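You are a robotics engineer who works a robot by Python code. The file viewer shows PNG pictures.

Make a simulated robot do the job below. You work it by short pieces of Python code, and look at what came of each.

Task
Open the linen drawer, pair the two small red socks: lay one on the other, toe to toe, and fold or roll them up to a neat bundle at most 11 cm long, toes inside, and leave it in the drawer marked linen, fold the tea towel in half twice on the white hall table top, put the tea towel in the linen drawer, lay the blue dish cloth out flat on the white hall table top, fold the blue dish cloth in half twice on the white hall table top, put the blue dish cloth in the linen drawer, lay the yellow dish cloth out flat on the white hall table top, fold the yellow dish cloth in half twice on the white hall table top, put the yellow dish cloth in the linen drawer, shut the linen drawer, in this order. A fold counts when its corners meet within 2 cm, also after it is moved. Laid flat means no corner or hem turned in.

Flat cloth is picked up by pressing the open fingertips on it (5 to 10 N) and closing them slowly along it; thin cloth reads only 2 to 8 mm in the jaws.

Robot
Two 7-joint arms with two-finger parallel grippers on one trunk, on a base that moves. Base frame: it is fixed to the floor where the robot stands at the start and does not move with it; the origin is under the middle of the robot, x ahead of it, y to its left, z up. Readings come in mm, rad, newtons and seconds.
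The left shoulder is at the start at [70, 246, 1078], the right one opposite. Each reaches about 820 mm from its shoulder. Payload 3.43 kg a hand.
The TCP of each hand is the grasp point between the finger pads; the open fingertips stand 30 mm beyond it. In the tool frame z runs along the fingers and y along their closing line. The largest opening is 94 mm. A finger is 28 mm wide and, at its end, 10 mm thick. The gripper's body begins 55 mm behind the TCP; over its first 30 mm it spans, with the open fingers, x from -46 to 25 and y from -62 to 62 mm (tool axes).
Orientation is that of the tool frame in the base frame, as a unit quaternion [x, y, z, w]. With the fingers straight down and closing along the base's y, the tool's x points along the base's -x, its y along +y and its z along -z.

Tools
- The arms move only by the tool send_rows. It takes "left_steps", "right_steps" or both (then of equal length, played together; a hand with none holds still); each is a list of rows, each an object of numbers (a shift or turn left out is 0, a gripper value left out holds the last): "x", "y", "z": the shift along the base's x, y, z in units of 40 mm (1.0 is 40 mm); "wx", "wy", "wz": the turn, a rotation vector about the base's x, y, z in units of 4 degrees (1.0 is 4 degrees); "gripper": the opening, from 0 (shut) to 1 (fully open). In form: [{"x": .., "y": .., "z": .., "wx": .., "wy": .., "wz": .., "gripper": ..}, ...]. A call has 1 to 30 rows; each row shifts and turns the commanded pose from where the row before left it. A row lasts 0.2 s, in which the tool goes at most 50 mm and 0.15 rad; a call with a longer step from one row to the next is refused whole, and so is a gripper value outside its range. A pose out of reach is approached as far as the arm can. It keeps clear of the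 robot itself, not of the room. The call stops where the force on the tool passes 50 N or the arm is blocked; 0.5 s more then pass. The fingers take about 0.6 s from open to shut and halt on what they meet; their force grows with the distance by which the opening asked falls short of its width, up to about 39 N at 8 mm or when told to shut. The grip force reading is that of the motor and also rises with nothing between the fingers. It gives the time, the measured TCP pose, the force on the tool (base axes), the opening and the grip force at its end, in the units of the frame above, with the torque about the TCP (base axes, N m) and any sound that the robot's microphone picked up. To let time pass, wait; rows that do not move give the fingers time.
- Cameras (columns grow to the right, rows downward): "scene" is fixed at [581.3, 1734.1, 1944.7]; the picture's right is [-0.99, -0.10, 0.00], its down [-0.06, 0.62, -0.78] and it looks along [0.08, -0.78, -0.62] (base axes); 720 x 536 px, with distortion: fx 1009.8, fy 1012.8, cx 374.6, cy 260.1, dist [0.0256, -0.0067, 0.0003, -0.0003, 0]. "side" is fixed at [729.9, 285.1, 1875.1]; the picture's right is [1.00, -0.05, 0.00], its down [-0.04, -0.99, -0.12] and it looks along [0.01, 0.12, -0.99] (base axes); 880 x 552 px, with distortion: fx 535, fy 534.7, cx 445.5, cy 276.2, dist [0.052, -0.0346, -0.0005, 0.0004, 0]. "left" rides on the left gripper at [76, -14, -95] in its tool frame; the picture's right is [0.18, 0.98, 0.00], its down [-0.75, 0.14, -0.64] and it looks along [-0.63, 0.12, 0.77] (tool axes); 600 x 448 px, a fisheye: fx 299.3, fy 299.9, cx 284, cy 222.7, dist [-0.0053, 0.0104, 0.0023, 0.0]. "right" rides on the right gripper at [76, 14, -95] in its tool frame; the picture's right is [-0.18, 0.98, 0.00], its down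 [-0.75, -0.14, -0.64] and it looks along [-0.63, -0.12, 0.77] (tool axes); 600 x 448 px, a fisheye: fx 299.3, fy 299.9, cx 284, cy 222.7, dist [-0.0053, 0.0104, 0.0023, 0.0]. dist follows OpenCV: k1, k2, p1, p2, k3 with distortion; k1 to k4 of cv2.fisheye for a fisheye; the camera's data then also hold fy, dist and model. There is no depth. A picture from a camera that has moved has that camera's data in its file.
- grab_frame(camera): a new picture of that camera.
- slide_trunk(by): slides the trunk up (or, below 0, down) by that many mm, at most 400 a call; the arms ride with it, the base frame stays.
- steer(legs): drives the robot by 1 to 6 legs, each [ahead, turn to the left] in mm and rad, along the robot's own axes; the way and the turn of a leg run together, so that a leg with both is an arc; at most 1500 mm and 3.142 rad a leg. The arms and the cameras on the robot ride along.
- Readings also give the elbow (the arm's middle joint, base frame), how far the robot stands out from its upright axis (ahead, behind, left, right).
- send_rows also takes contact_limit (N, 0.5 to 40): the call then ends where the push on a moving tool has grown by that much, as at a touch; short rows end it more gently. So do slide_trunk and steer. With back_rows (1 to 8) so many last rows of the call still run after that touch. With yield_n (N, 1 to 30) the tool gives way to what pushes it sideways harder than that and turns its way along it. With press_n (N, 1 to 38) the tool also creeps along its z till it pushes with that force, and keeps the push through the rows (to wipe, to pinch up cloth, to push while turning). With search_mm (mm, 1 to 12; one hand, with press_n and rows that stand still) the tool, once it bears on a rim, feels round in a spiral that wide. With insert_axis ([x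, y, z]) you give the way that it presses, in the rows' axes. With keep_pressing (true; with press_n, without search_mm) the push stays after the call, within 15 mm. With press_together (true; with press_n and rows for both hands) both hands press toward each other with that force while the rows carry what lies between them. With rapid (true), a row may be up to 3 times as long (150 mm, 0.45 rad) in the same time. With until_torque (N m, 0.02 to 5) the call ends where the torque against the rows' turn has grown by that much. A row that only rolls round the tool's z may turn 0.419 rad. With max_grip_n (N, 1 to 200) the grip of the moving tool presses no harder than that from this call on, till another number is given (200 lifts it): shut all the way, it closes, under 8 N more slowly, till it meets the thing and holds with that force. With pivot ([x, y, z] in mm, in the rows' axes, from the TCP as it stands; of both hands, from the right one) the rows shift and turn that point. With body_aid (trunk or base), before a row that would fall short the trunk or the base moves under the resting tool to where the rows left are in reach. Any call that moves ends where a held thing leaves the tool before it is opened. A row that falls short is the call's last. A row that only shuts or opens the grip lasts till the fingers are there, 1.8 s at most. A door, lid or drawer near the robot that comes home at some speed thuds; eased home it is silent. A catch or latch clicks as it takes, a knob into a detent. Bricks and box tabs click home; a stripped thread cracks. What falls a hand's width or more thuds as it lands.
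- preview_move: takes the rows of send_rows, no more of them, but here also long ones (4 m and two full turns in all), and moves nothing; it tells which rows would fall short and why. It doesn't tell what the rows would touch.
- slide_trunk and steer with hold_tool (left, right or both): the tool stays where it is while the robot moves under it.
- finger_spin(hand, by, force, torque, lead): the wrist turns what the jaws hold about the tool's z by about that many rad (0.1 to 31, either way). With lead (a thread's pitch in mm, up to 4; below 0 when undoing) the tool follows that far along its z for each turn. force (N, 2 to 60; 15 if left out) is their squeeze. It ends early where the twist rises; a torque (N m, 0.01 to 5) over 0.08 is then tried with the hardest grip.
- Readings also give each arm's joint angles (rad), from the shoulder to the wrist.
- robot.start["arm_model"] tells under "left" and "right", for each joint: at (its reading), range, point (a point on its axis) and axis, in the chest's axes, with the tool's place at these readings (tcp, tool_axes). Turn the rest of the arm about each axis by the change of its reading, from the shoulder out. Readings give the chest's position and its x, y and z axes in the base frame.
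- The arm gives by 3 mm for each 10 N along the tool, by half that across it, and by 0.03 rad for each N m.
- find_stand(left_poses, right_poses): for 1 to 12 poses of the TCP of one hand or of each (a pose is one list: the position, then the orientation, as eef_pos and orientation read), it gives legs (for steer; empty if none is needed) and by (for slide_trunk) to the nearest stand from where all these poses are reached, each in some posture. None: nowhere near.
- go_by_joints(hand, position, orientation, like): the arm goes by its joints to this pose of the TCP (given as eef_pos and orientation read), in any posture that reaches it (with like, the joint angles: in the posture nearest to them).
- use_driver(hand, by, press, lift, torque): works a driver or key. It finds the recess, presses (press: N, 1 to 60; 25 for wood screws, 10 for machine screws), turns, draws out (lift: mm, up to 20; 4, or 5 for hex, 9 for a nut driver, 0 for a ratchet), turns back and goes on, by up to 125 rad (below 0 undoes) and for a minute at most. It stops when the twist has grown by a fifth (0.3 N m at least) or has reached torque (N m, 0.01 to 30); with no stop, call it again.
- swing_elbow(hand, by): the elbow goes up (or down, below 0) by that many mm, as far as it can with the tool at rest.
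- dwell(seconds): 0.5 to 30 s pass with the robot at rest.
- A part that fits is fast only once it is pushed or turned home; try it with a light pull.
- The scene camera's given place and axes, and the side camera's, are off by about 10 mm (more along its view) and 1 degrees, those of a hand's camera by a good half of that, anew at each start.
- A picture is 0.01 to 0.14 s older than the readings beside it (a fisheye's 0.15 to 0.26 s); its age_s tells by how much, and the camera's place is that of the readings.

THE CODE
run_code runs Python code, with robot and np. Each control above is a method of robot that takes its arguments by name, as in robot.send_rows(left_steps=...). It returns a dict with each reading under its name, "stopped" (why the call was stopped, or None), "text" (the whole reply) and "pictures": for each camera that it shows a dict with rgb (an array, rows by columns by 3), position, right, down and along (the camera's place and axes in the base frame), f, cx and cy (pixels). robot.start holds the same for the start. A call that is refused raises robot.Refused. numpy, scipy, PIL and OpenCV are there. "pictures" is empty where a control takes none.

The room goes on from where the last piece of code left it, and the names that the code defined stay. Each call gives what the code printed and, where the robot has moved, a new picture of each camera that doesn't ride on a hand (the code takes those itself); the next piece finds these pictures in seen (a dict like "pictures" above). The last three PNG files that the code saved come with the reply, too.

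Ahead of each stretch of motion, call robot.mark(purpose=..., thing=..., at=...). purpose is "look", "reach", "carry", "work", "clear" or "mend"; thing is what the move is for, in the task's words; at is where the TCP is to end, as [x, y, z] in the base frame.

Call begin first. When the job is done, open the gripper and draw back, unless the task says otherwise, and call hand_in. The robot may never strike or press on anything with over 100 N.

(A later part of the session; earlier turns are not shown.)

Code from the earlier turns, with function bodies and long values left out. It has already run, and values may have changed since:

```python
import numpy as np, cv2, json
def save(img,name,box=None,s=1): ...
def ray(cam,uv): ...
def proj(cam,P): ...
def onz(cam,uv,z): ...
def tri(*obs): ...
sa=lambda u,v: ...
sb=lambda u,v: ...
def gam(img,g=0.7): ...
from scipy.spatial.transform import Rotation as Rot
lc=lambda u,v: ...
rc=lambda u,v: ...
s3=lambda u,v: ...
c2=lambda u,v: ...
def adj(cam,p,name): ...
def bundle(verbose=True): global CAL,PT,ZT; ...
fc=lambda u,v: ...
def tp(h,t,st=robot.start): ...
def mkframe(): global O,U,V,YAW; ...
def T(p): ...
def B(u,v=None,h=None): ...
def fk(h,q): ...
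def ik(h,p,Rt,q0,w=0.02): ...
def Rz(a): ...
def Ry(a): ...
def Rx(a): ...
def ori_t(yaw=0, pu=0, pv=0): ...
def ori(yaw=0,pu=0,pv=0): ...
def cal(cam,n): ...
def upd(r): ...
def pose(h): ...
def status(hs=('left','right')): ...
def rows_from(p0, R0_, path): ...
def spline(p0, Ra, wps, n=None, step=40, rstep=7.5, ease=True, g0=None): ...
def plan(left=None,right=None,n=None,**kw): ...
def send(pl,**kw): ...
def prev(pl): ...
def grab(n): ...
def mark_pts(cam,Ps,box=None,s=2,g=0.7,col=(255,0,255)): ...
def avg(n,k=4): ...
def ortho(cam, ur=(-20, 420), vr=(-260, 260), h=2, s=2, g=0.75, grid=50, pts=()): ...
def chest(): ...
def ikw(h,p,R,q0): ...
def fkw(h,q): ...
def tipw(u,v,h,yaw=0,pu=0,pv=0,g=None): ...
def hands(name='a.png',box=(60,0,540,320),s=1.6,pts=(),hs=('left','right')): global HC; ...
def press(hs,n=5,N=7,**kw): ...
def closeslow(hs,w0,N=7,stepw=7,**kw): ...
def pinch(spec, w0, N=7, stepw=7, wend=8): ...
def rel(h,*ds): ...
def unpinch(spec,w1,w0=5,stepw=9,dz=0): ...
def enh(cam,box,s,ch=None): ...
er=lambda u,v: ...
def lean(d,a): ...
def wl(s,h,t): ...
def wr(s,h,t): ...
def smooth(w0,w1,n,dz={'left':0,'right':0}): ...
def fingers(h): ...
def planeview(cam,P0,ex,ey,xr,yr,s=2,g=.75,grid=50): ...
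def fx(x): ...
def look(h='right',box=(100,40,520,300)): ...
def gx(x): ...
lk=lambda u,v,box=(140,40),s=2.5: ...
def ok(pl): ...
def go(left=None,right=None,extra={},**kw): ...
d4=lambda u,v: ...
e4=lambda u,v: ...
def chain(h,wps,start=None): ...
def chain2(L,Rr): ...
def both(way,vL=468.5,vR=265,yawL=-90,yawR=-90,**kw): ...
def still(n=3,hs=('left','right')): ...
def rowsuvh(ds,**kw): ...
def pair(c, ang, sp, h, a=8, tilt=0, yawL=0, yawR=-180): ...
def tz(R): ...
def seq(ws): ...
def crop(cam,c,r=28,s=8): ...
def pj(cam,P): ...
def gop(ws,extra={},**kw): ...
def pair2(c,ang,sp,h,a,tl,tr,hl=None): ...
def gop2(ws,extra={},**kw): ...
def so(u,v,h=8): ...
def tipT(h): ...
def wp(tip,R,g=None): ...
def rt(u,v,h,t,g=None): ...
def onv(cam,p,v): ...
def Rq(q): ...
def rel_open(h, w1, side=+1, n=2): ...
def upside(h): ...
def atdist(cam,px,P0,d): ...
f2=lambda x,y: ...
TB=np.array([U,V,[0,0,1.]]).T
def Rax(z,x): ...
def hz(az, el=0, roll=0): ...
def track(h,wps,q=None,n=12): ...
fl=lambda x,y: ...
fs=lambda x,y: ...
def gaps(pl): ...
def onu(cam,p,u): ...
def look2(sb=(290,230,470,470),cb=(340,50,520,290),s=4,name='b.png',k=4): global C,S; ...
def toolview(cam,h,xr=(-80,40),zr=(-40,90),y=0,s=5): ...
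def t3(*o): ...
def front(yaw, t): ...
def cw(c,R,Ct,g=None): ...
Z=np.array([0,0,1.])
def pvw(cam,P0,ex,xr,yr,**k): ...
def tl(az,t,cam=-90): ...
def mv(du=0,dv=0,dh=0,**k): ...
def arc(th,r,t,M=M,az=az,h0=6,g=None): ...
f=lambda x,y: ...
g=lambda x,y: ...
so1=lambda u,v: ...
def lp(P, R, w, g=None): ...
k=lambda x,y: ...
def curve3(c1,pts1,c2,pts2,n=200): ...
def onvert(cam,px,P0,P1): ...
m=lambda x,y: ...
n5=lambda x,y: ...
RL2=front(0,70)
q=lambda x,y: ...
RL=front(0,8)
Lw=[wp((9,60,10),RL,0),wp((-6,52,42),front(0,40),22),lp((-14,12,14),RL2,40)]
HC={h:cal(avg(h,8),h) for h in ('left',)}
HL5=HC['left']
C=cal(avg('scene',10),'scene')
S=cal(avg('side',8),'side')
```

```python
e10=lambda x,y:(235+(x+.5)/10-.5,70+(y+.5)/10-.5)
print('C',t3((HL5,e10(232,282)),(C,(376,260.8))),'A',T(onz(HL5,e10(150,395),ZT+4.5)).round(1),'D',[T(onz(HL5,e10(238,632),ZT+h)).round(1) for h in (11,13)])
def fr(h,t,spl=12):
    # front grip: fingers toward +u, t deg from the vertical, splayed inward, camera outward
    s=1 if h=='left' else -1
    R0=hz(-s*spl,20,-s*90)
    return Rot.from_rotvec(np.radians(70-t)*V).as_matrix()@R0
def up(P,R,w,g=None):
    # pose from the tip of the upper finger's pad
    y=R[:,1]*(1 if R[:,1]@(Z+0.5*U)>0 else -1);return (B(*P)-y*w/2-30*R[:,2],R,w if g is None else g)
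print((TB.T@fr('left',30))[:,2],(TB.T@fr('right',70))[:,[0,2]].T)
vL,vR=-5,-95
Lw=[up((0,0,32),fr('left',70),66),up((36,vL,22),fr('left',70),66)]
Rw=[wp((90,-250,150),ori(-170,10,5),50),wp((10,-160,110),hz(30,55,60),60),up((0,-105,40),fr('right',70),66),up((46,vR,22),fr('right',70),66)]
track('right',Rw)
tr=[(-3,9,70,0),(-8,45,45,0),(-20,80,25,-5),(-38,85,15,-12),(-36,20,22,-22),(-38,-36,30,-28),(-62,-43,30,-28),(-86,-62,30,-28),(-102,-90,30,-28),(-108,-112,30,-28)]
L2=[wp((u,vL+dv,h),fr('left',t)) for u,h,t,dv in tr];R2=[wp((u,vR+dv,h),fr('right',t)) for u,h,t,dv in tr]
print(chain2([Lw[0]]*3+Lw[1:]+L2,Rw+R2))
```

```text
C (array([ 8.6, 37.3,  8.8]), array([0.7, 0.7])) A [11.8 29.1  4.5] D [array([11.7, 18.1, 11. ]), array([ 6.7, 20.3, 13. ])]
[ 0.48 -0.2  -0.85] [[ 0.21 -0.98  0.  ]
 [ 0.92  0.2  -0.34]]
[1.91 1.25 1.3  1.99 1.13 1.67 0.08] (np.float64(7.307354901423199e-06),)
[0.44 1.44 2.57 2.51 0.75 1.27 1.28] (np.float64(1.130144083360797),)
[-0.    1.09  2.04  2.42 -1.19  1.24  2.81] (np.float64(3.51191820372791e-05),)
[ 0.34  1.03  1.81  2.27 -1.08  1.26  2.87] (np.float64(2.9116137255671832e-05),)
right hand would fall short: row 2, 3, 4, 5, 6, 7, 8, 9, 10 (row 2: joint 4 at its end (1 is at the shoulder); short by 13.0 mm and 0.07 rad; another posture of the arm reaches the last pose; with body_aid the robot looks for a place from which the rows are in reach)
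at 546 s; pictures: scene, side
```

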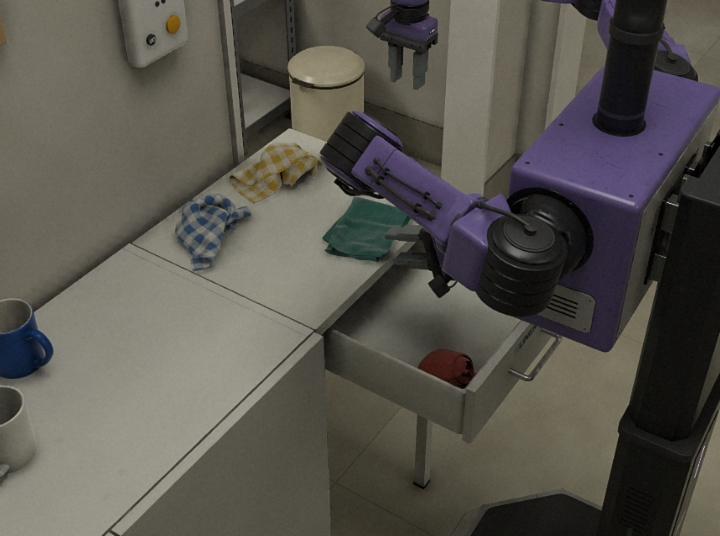

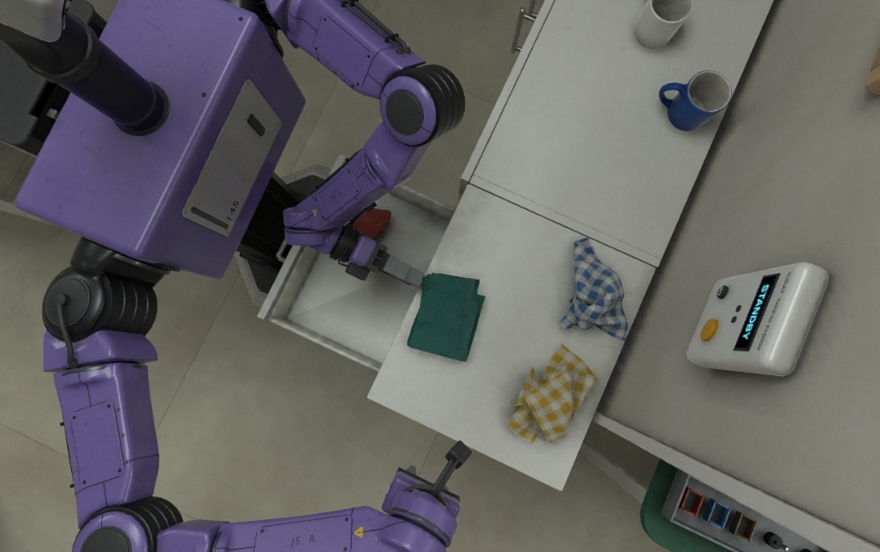

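```python
RL=ori(5,0,-2)
def vp(u,v0,h,w,g=None,R=RL):
    # the finger on the -v side keeps its pad at v0
    y=R[:,1]*(1 if R[:,1]@V>0 else -1);return (B(u,v0,h)+y*w/2-30*R[:,2],R,w if g is None else g)
Lw=[wp((-12,20,50),front(10,40),38),wp((0,26,45),ori(-35,10,0),36),vp(6,9,28,36),vp(6,9,12,36)]
print(chain('left',Lw));track('left',Lw)
robot.mark(purpose='mend',thing='tea towel',at=[float(x) for x in Lw[-1][0]])
go(left=Lw)
press(['left'],n=4,N=3.5);status(['left'])
HC={h:cal(avg(h,6),h) for h in ('left',)}
save(gam(HC['left']['rgb'],.55),'a.png',(200,80,390,230),6)
```

```text
every row is in reach
[ 1.71  0.1   1.15  2.11 -1.61 -1.91  1.31] (np.float64(6.294499776052519e-06),)
[ 1.74  0.29  1.23  1.92 -1.27 -1.48  1.43] (np.float64(2.189276583201144e-06),)
[ 1.8   0.25  1.12  1.79 -1.05 -1.31  1.87] (np.float64(5.049944655446086e-06),)
[ 1.8   0.23  1.08  1.77 -1.07 -1.25  1.85] (np.float64(4.417379112805514e-06),)
left tcp [ 5.  28.1 36.6] tip [ 5.1 27.2  6.6] z [ 0.01 -0.03 -1.  ] x [-1.   -0.08 -0.  ] F [-0.2 -0.5  2.2] w 37.1 g 0.1 q [ 1.6   0.3   1.25  1.77 -1.18 -1.46  1.93]
t 551.5 stopped None chest [-414.   28.  330.]
at 552 s; pictures: scene, side, a.png
```

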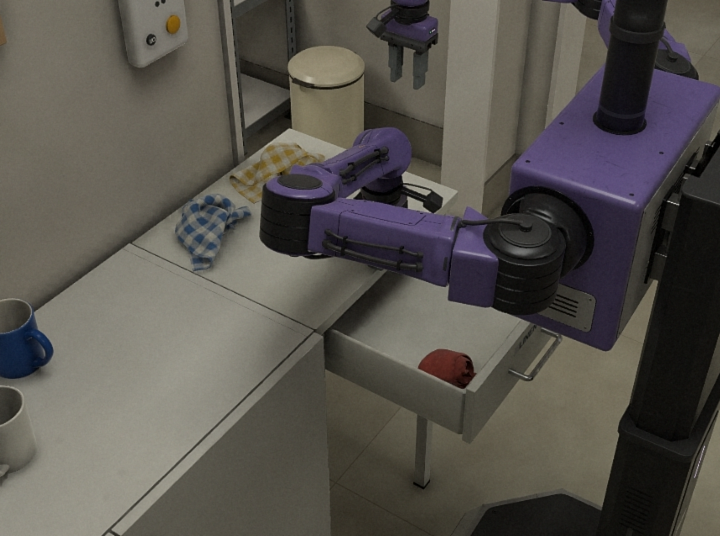

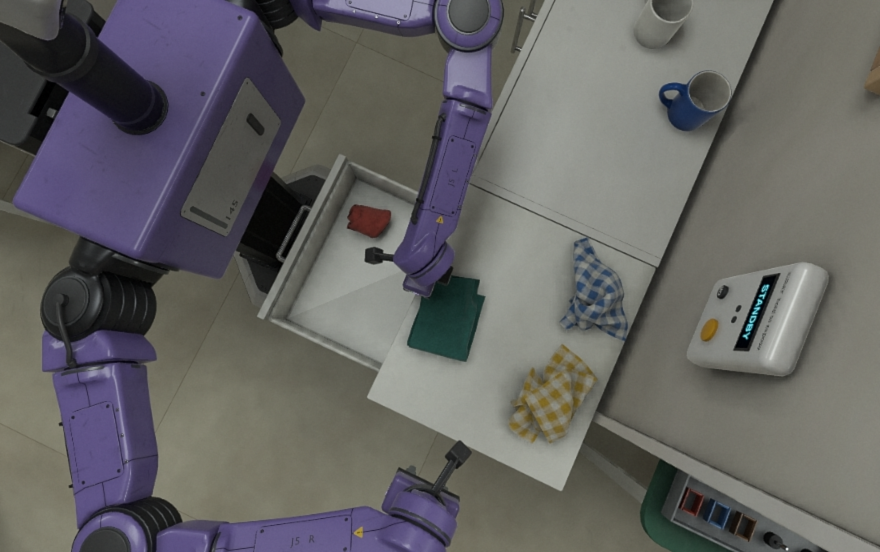

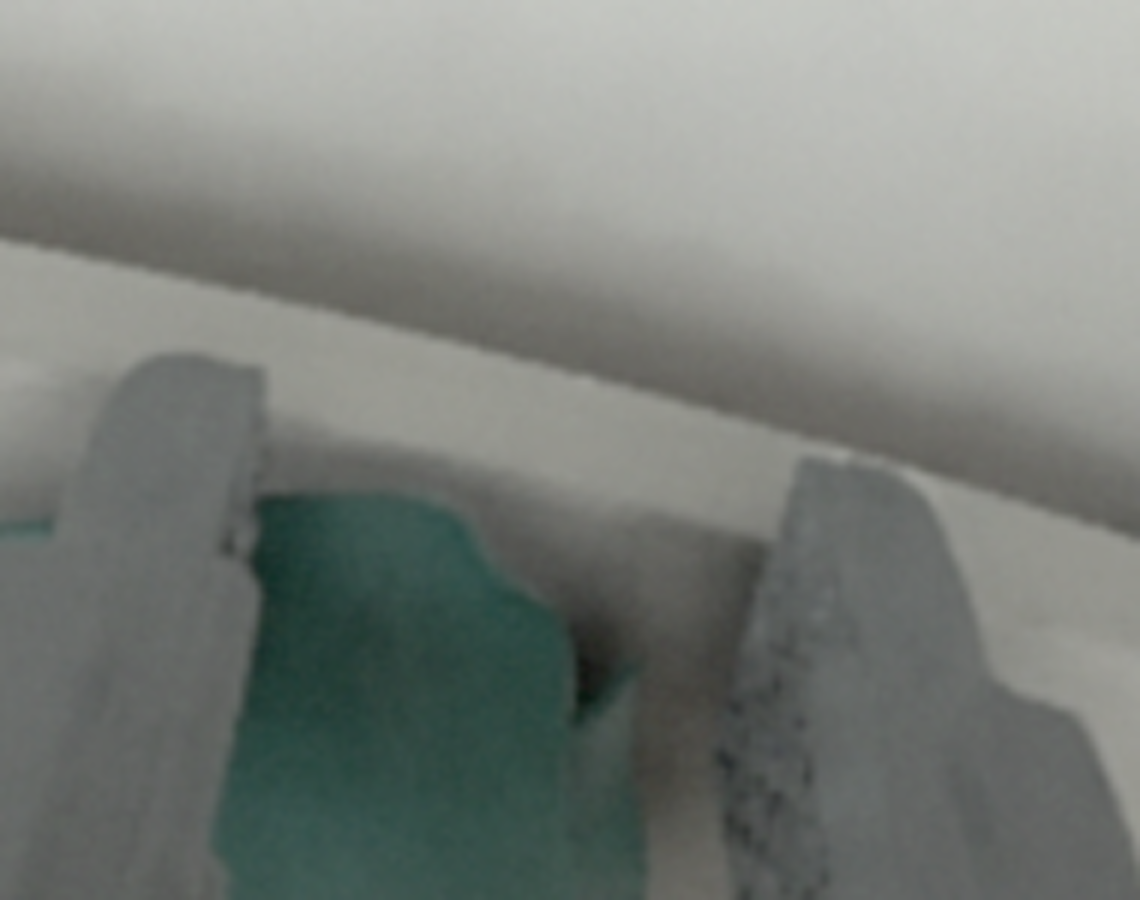

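```python
import inspect
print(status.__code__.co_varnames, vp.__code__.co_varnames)
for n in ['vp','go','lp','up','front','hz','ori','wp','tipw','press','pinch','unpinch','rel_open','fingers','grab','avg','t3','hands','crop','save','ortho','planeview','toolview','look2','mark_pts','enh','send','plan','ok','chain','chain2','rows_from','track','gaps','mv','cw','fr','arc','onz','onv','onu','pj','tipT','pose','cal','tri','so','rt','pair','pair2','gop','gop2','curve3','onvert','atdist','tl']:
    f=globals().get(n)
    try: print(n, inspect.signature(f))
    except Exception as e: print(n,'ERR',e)
print(tipT('left'), tipT('right'))
```

```text
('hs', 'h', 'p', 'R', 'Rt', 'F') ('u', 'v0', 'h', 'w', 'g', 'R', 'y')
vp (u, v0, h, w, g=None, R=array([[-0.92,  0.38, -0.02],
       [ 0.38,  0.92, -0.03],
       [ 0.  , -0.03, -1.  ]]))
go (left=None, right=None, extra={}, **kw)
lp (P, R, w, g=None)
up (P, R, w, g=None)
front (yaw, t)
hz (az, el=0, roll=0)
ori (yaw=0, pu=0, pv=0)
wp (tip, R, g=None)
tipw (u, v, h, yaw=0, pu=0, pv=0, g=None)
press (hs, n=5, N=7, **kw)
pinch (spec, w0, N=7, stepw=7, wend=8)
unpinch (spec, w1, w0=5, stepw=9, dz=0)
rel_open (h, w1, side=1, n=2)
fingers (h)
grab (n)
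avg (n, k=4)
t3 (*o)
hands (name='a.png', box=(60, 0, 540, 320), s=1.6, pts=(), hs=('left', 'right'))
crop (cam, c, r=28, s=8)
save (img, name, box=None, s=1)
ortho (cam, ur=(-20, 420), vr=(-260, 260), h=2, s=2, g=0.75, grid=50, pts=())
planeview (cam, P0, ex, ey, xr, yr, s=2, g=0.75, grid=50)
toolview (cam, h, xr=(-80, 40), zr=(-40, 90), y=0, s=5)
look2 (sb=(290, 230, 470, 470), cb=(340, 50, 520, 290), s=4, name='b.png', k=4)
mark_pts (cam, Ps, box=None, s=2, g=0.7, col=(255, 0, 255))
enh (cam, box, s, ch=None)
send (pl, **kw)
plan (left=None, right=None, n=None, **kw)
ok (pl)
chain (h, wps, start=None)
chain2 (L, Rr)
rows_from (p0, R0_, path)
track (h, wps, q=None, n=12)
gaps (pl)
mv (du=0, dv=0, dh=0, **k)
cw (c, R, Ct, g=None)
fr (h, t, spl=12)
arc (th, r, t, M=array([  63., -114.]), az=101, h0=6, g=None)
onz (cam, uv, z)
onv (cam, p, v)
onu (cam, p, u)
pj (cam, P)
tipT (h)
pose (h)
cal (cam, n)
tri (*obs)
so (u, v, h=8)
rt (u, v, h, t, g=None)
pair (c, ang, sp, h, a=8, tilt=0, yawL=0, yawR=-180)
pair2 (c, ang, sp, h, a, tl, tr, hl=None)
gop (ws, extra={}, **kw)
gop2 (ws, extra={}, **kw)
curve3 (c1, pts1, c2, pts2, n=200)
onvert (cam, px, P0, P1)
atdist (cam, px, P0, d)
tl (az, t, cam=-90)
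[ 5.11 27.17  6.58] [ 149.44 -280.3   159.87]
at 552 s; pictures: none, as the robot has not moved
```

```python
print(fingers('left'))
L=avg('left',3)
save(L['rgb'],'a.png',s=2)
S=avg('side',3); C=avg('scene',3)
print(type(S), list(S.keys()))
save(S['rgb'],'b.png',s=1.5)
save(C['rgb'],'c.png',s=1.5)
```

```text
[array([ 3.11, 50.62,  5.83]), array([7.11, 3.72, 7.34])]
<class 'dict'> ['position', 'right', 'down', 'along', 'f', 'cx', 'cy', 'fy', 'dist', 'model', 'age_s', 'rgb']
at 552 s; pictures: a.png, b.png, c.png
```

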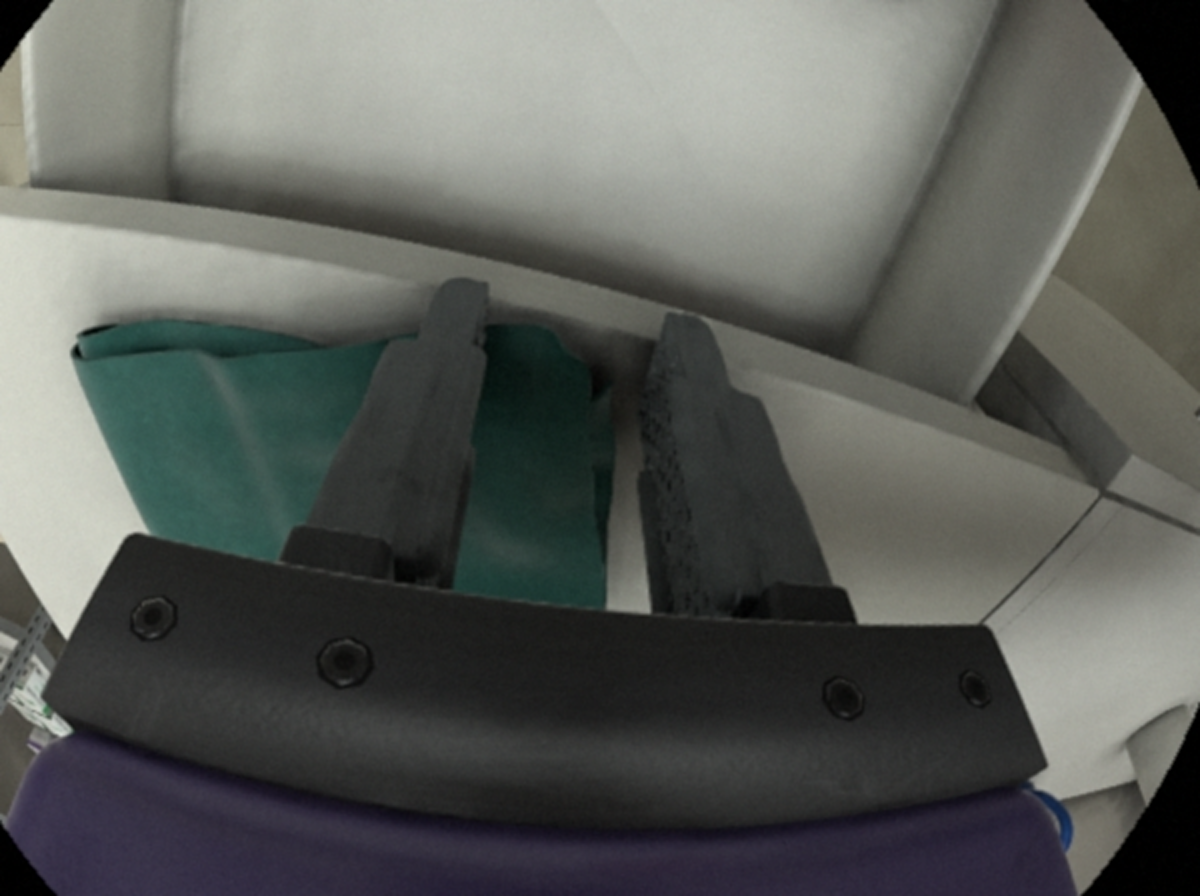

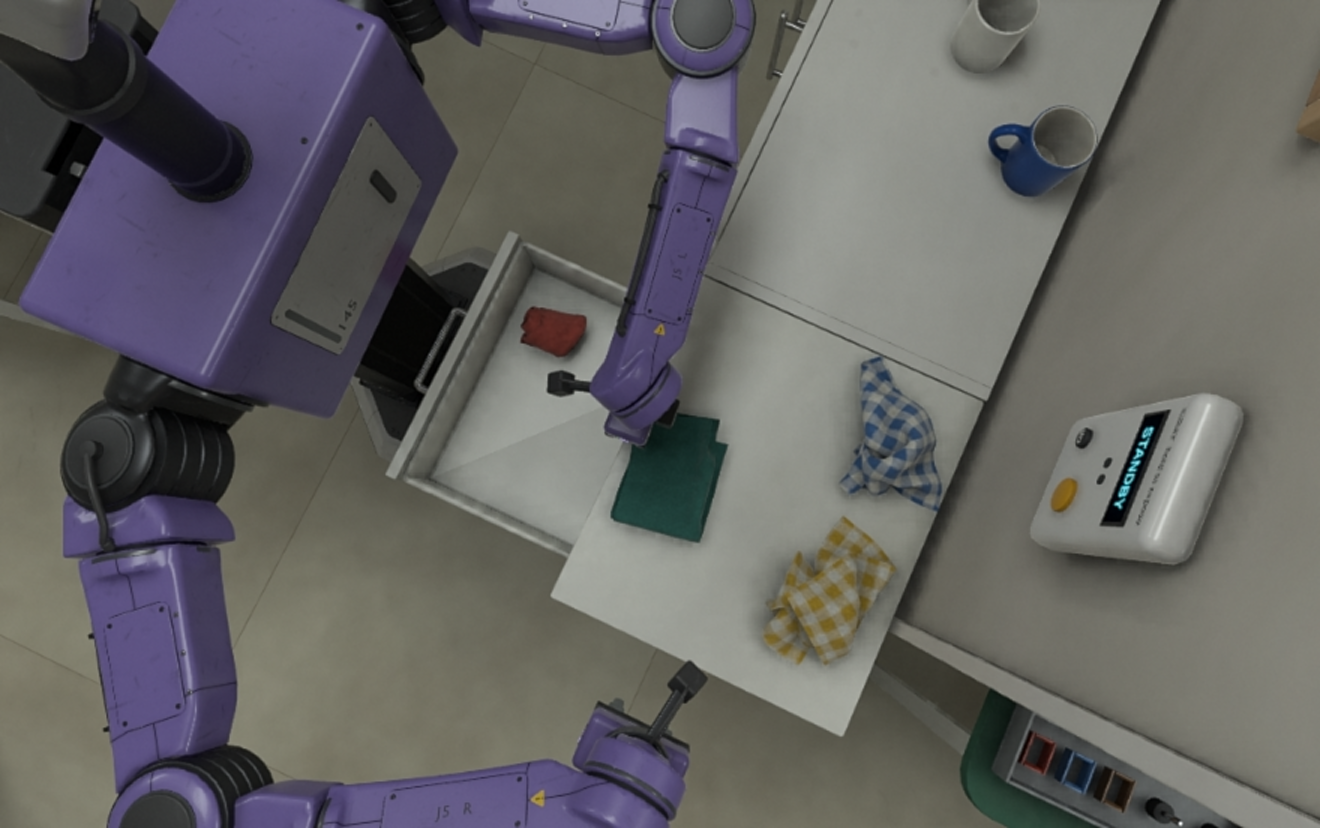

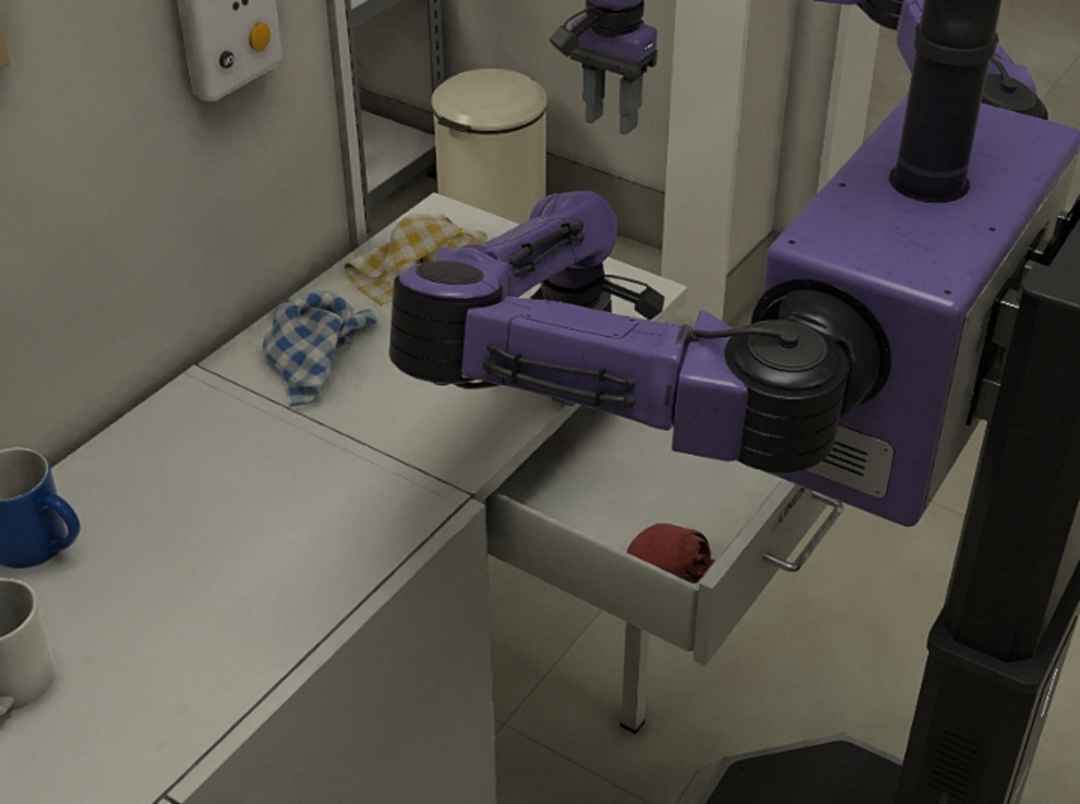

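```python
robot.mark(purpose='mend',thing='tea towel',at=[float(x) for x in vp(6,9,6.6,18)[0]] if not isinstance(vp(6,9,6.6,18),dict) else None)
print(vp(6,9,6.6,18))
r=go(left=[vp(6,9,6.6,30),vp(6,9,6.6,24),vp(6,9,6.6,18),vp(6,9,6.6,18)],step=20)
status('left')
L=avg('left',3)
save(L['rgb'],'a.png',box=(180,100,420,320),s=4)
```

```text
(array([695.94, 392.08, 883.2 ]), array([[-0.92,  0.38, -0.02],
       [ 0.38,  0.92, -0.03],
       [ 0.  , -0.03, -1.  ]]), 18)
Traceback (most recent call last):
  File "code221", line 4, in <module>
    status('left')
    ~~~~~~^^^^^^^^
  File "code9", line 15, in status
    p,R=pose(h);Rt=Rz(-np.degrees(YAW))@R;F=np.array(ST[h+'_wrist_force'])
        ~~~~^^^
  File "code9", line 12, in pose
    def pose(h): return np.array(ST[h+'_eef_pos'],float),Rq(ST[h+'_orientation'])
                                 ~~^^^^^^^^^^^^^^
KeyError: 'l_eef_pos'
at 552 s; pictures: scene, side
```

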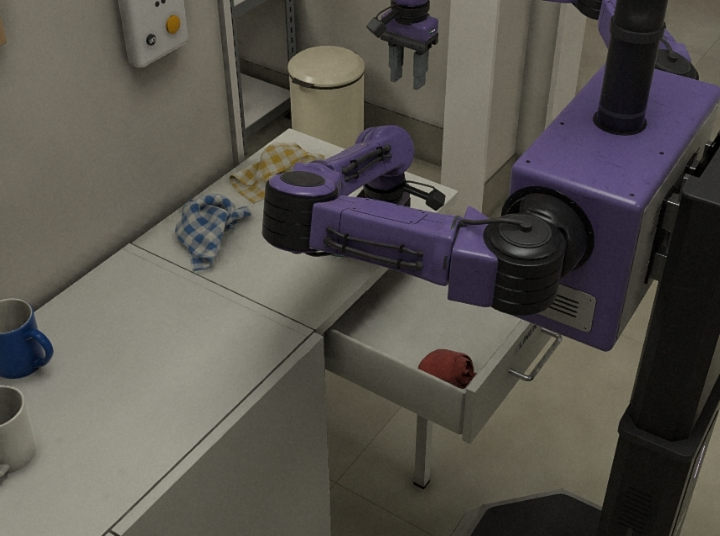

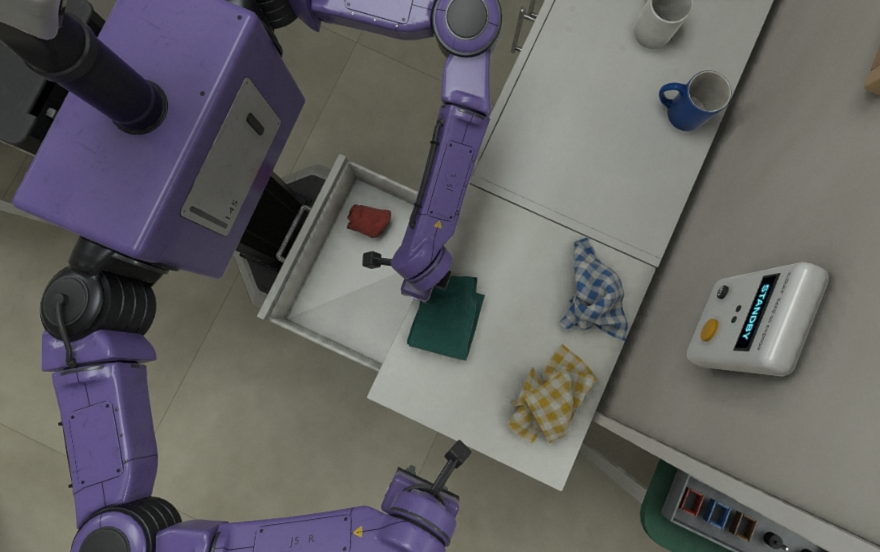

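```python
print(r['stopped'] if isinstance(r,dict) else r)
status()
print(fingers('left'))
L=avg('left',3)
save(enh(L,(180,100,420,320),4) if False else L['rgb'],'a.png',box=(180,100,420,320),s=4)
```

```text
None
left tcp [ 4.7 19.5 36.6] tip [ 4.6 18.3  6.6] z [-0.   -0.04 -1.  ] x [-1.   -0.08  0.  ] F [-1.3  0.4  4.8] w 18.0 g 0.1 q [ 1.6   0.27  1.25  1.74 -1.18 -1.45  1.93]
right tcp [ 148.9 -280.   190. ] tip [ 148.9 -280.   160. ] z [ 0.  0. -1.] x [-0.  1.  0.] F [0.1 0.3 0.2] w 39.6 g 0.0 q [ 1.78  1.    1.43  1.54  1.04  1.96 -1.64]
t 552.4 stopped None chest [-414.   28.  330.]
[array([ 3.45, 32.28,  6.04]), array([5.83, 4.4 , 7.15])]
at 552 s; pictures: a.png
```

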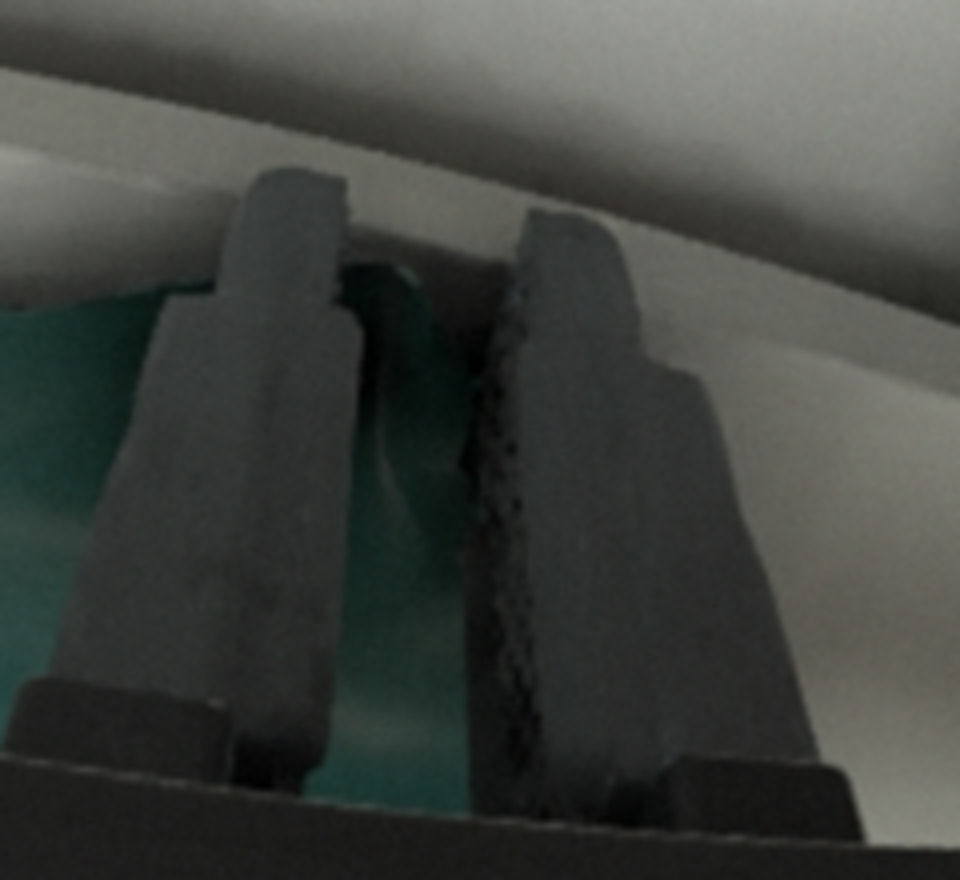

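```python
L=avg('left',8)
im=L['rgb'].astype(float)
im=np.clip((im/255)**0.55*255*1.35,0,255).astype(np.uint8)
save(im,'a.png',box=(230,130,350,310),s=6)
```

```text
at 552 s; pictures: a.png
```

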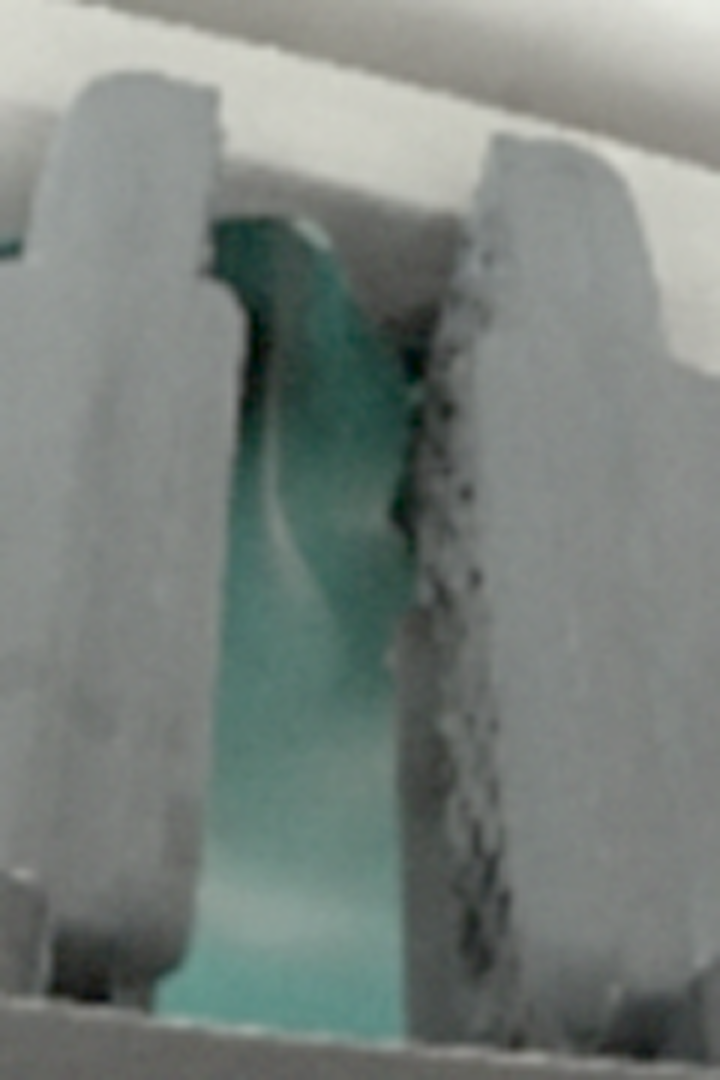

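```python
r=go(left=[vp(6,9,6.6,13),vp(6,9,6.6,13),vp(6,9,6.6,13)],step=20)
status(); print(fingers('left'))
L=avg('left',4)
im=L['rgb'].astype(float)
im=np.clip((im/255)**0.55*255*1.35,0,255).astype(np.uint8)
save(im,'a.png',box=(230,130,350,310),s=5)
```

```text
left tcp [ 5.4 16.4 37. ] tip [ 5.3 15.4  7. ] z [-0.   -0.03 -1.  ] x [-1.   -0.08  0.01] F [-1.2  0.5  5.7] w 12.2 g 2.0 q [ 1.6   0.26  1.25  1.73 -1.17 -1.46  1.94]
right tcp [ 148.7 -280.1  190.1] tip [ 148.8 -280.1  160.1] z [ 0.  0. -1.] x [-0.  1.  0.] F [0.2 0.5 0.3] w 39.6 g 0.1 q [ 1.78  1.    1.43  1.54  1.04  1.96 -1.64]
t 553.1 stopped None chest [-414.   28.  330.]
[array([ 4.36, 26.44,  6.61]), array([6.25, 4.34, 7.36])]
at 553 s; pictures: scene, side, a.png
```

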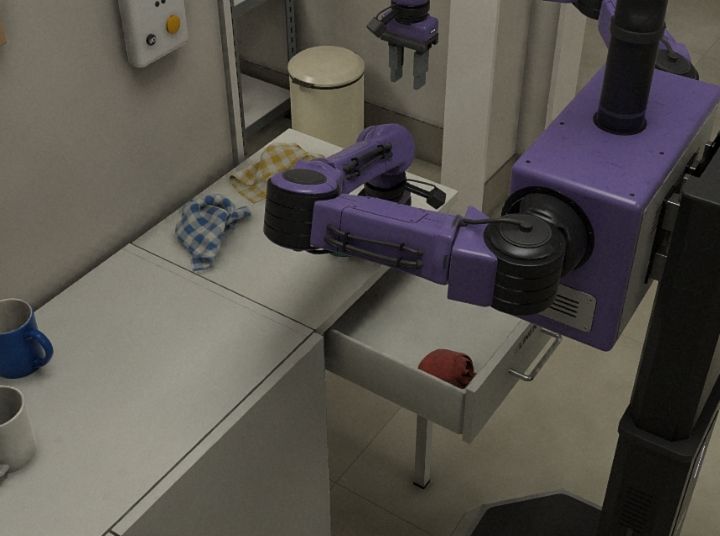

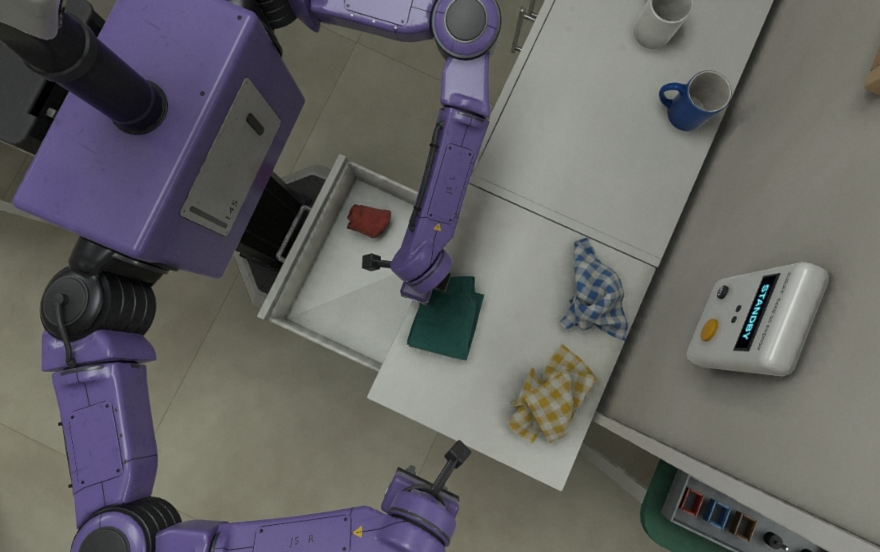

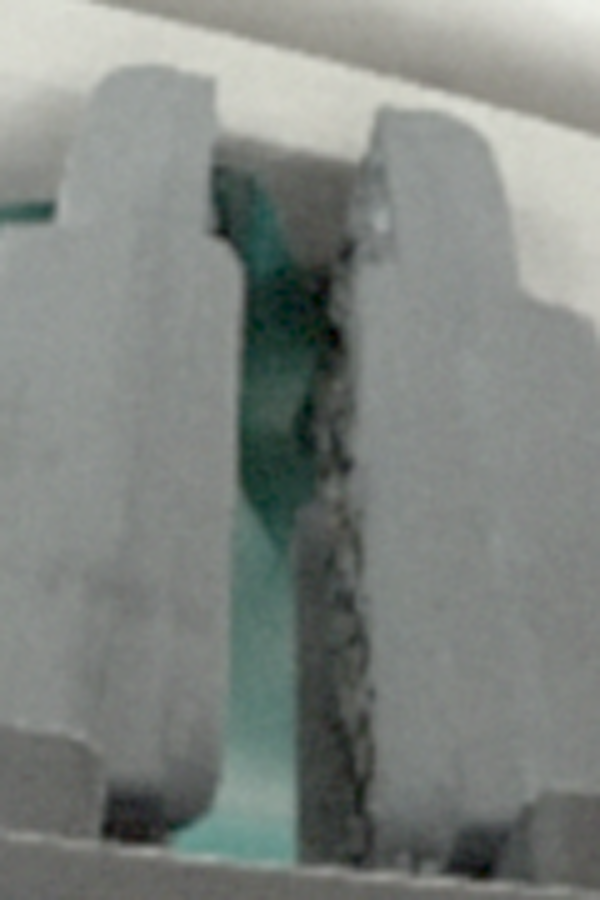

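```python
r=go(left=[vp(6,9,6.6,24),vp(6,9,6.6,34),vp(6,9,9,36),vp(6,9,30,38)],step=20)
print(r['stopped'])
tgt=lp((-14,12,14),front(0,70),40)
robot.mark(purpose='reach',thing='tea towel',at=[float(x) for x in tgt[0]])
w=[wp((0,24,52),ori(-15,12,0),40), lp((-12,14,40),front(0,45),40), tgt]
pl=plan(left=w,step=30,rstep=8)
print(len(pl['left_steps']) if isinstance(pl,dict) else type(pl)); print(ok(pl))
```

```text
None
19
True
at 554 s; pictures: scene, side
```

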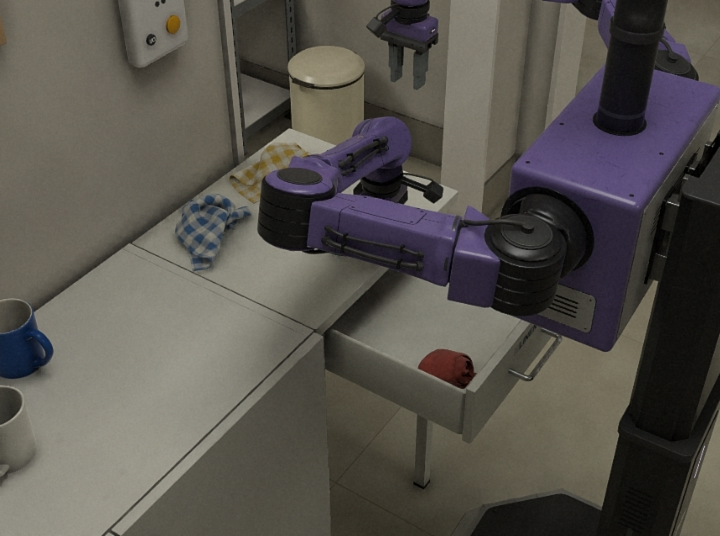

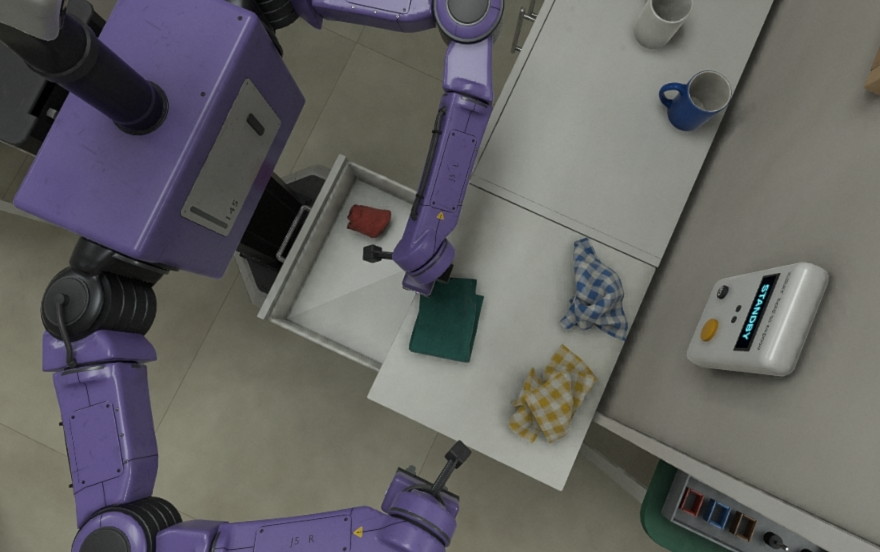

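```python
L0=avg('left',4)
def br(im,g=0.6,k=1.2): return np.clip((im.astype(float)/255)**g*255*k,0,255).astype(np.uint8)
save(br(L0['rgb']),'a.png',box=(120,120,420,330),s=4)
status()
print(np.round(front(0,70),2), np.round(ori(-15,12,0),2))
for x in w: print(np.round(T(x[0]),1))
```

```text
left tcp [ 4.4 28.7 56.8] tip [ 4.4 27.7 26.8] z [-0.   -0.03 -1.  ] x [-1.   -0.09  0.  ] F [-0.4 -0.1 -1. ] w 38.2 g 0.0 q [ 1.64  0.31  1.27  1.79 -1.13 -1.48  1.95]
right tcp [ 149.1 -280.5  190. ] tip [ 149.2 -280.5  160. ] z [ 0.  0. -1.] x [-0.  1.  0.] F [0.2 0.5 0.2] w 39.6 g 0.0 q [ 1.78  1.    1.43  1.54  1.04  1.97 -1.65]
t 554.0 stopped None chest [-413.   28.  329.]
[[ 0.46  0.3   0.83]
 [ 0.89 -0.16 -0.43]
 [ 0.    0.94 -0.34]] [[-0.72  0.67  0.18]
 [ 0.66  0.74 -0.1 ]
 [-0.2   0.05 -0.98]]
[-6.2 24.  81.3]
[-19.1  14.   75.4]
[-35.4  12.   43.1]
at 554 s; pictures: a.png
```

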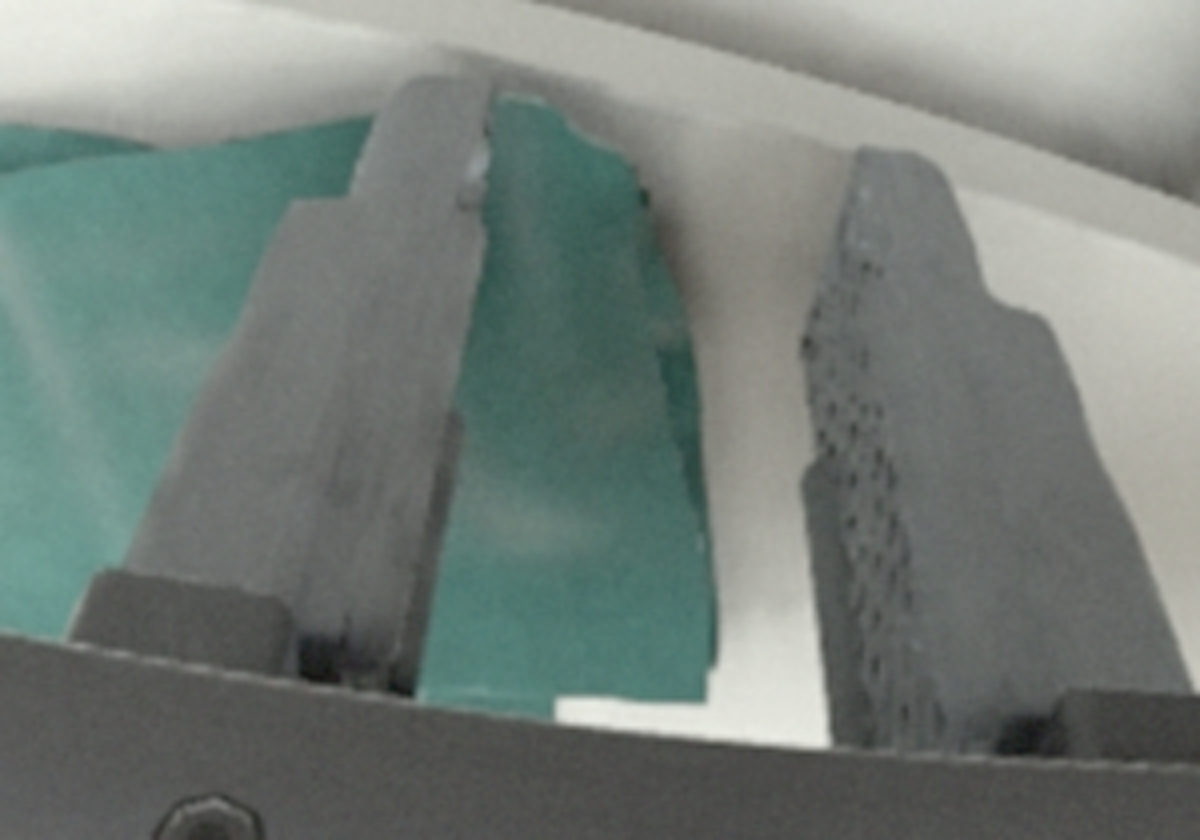

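```python
r=send(pl); status()
L1=avg('left',6); S=avg('side',4); C=avg('scene',4)
save(br(L1['rgb']),'a.png',s=2)
save(br(C['rgb']),'b.png',box=(300,180,460,300),s=6)
save(br(ortho(S,ur=(-40,200),vr=(-160,120),h=8,s=3)) if isinstance(ortho(S,ur=(-40,200),vr=(-160,120),h=8,s=3),np.ndarray) else ortho(S,ur=(-40,200),vr=(-160,120),h=8,s=3),'c.png')
```

```text
left tcp [-34.9  11.6  43.1] tip [-6.7 11.6 32.9] z [ 0.94 -0.   -0.34] x [ 0.  1. -0.] F [2.5 0.  0.3] w 38.2 g 0.1 q [ 1.69 -0.2   0.8   2.07 -1.86 -2.29  1.82]
right tcp [ 149.4 -280.5  189.7] tip [ 149.4 -280.5  159.7] z [ 0.  0. -1.] x [-0.  1.  0.] F [-0.2  0.4  0.7] w 39.6 g 0.0 q [ 1.78  1.    1.43  1.54  1.04  1.97 -1.65]
t 558.3 stopped None chest [-413.   28.  329.]
at 558 s; pictures: scene, side, a.png, b.png, c.png
```

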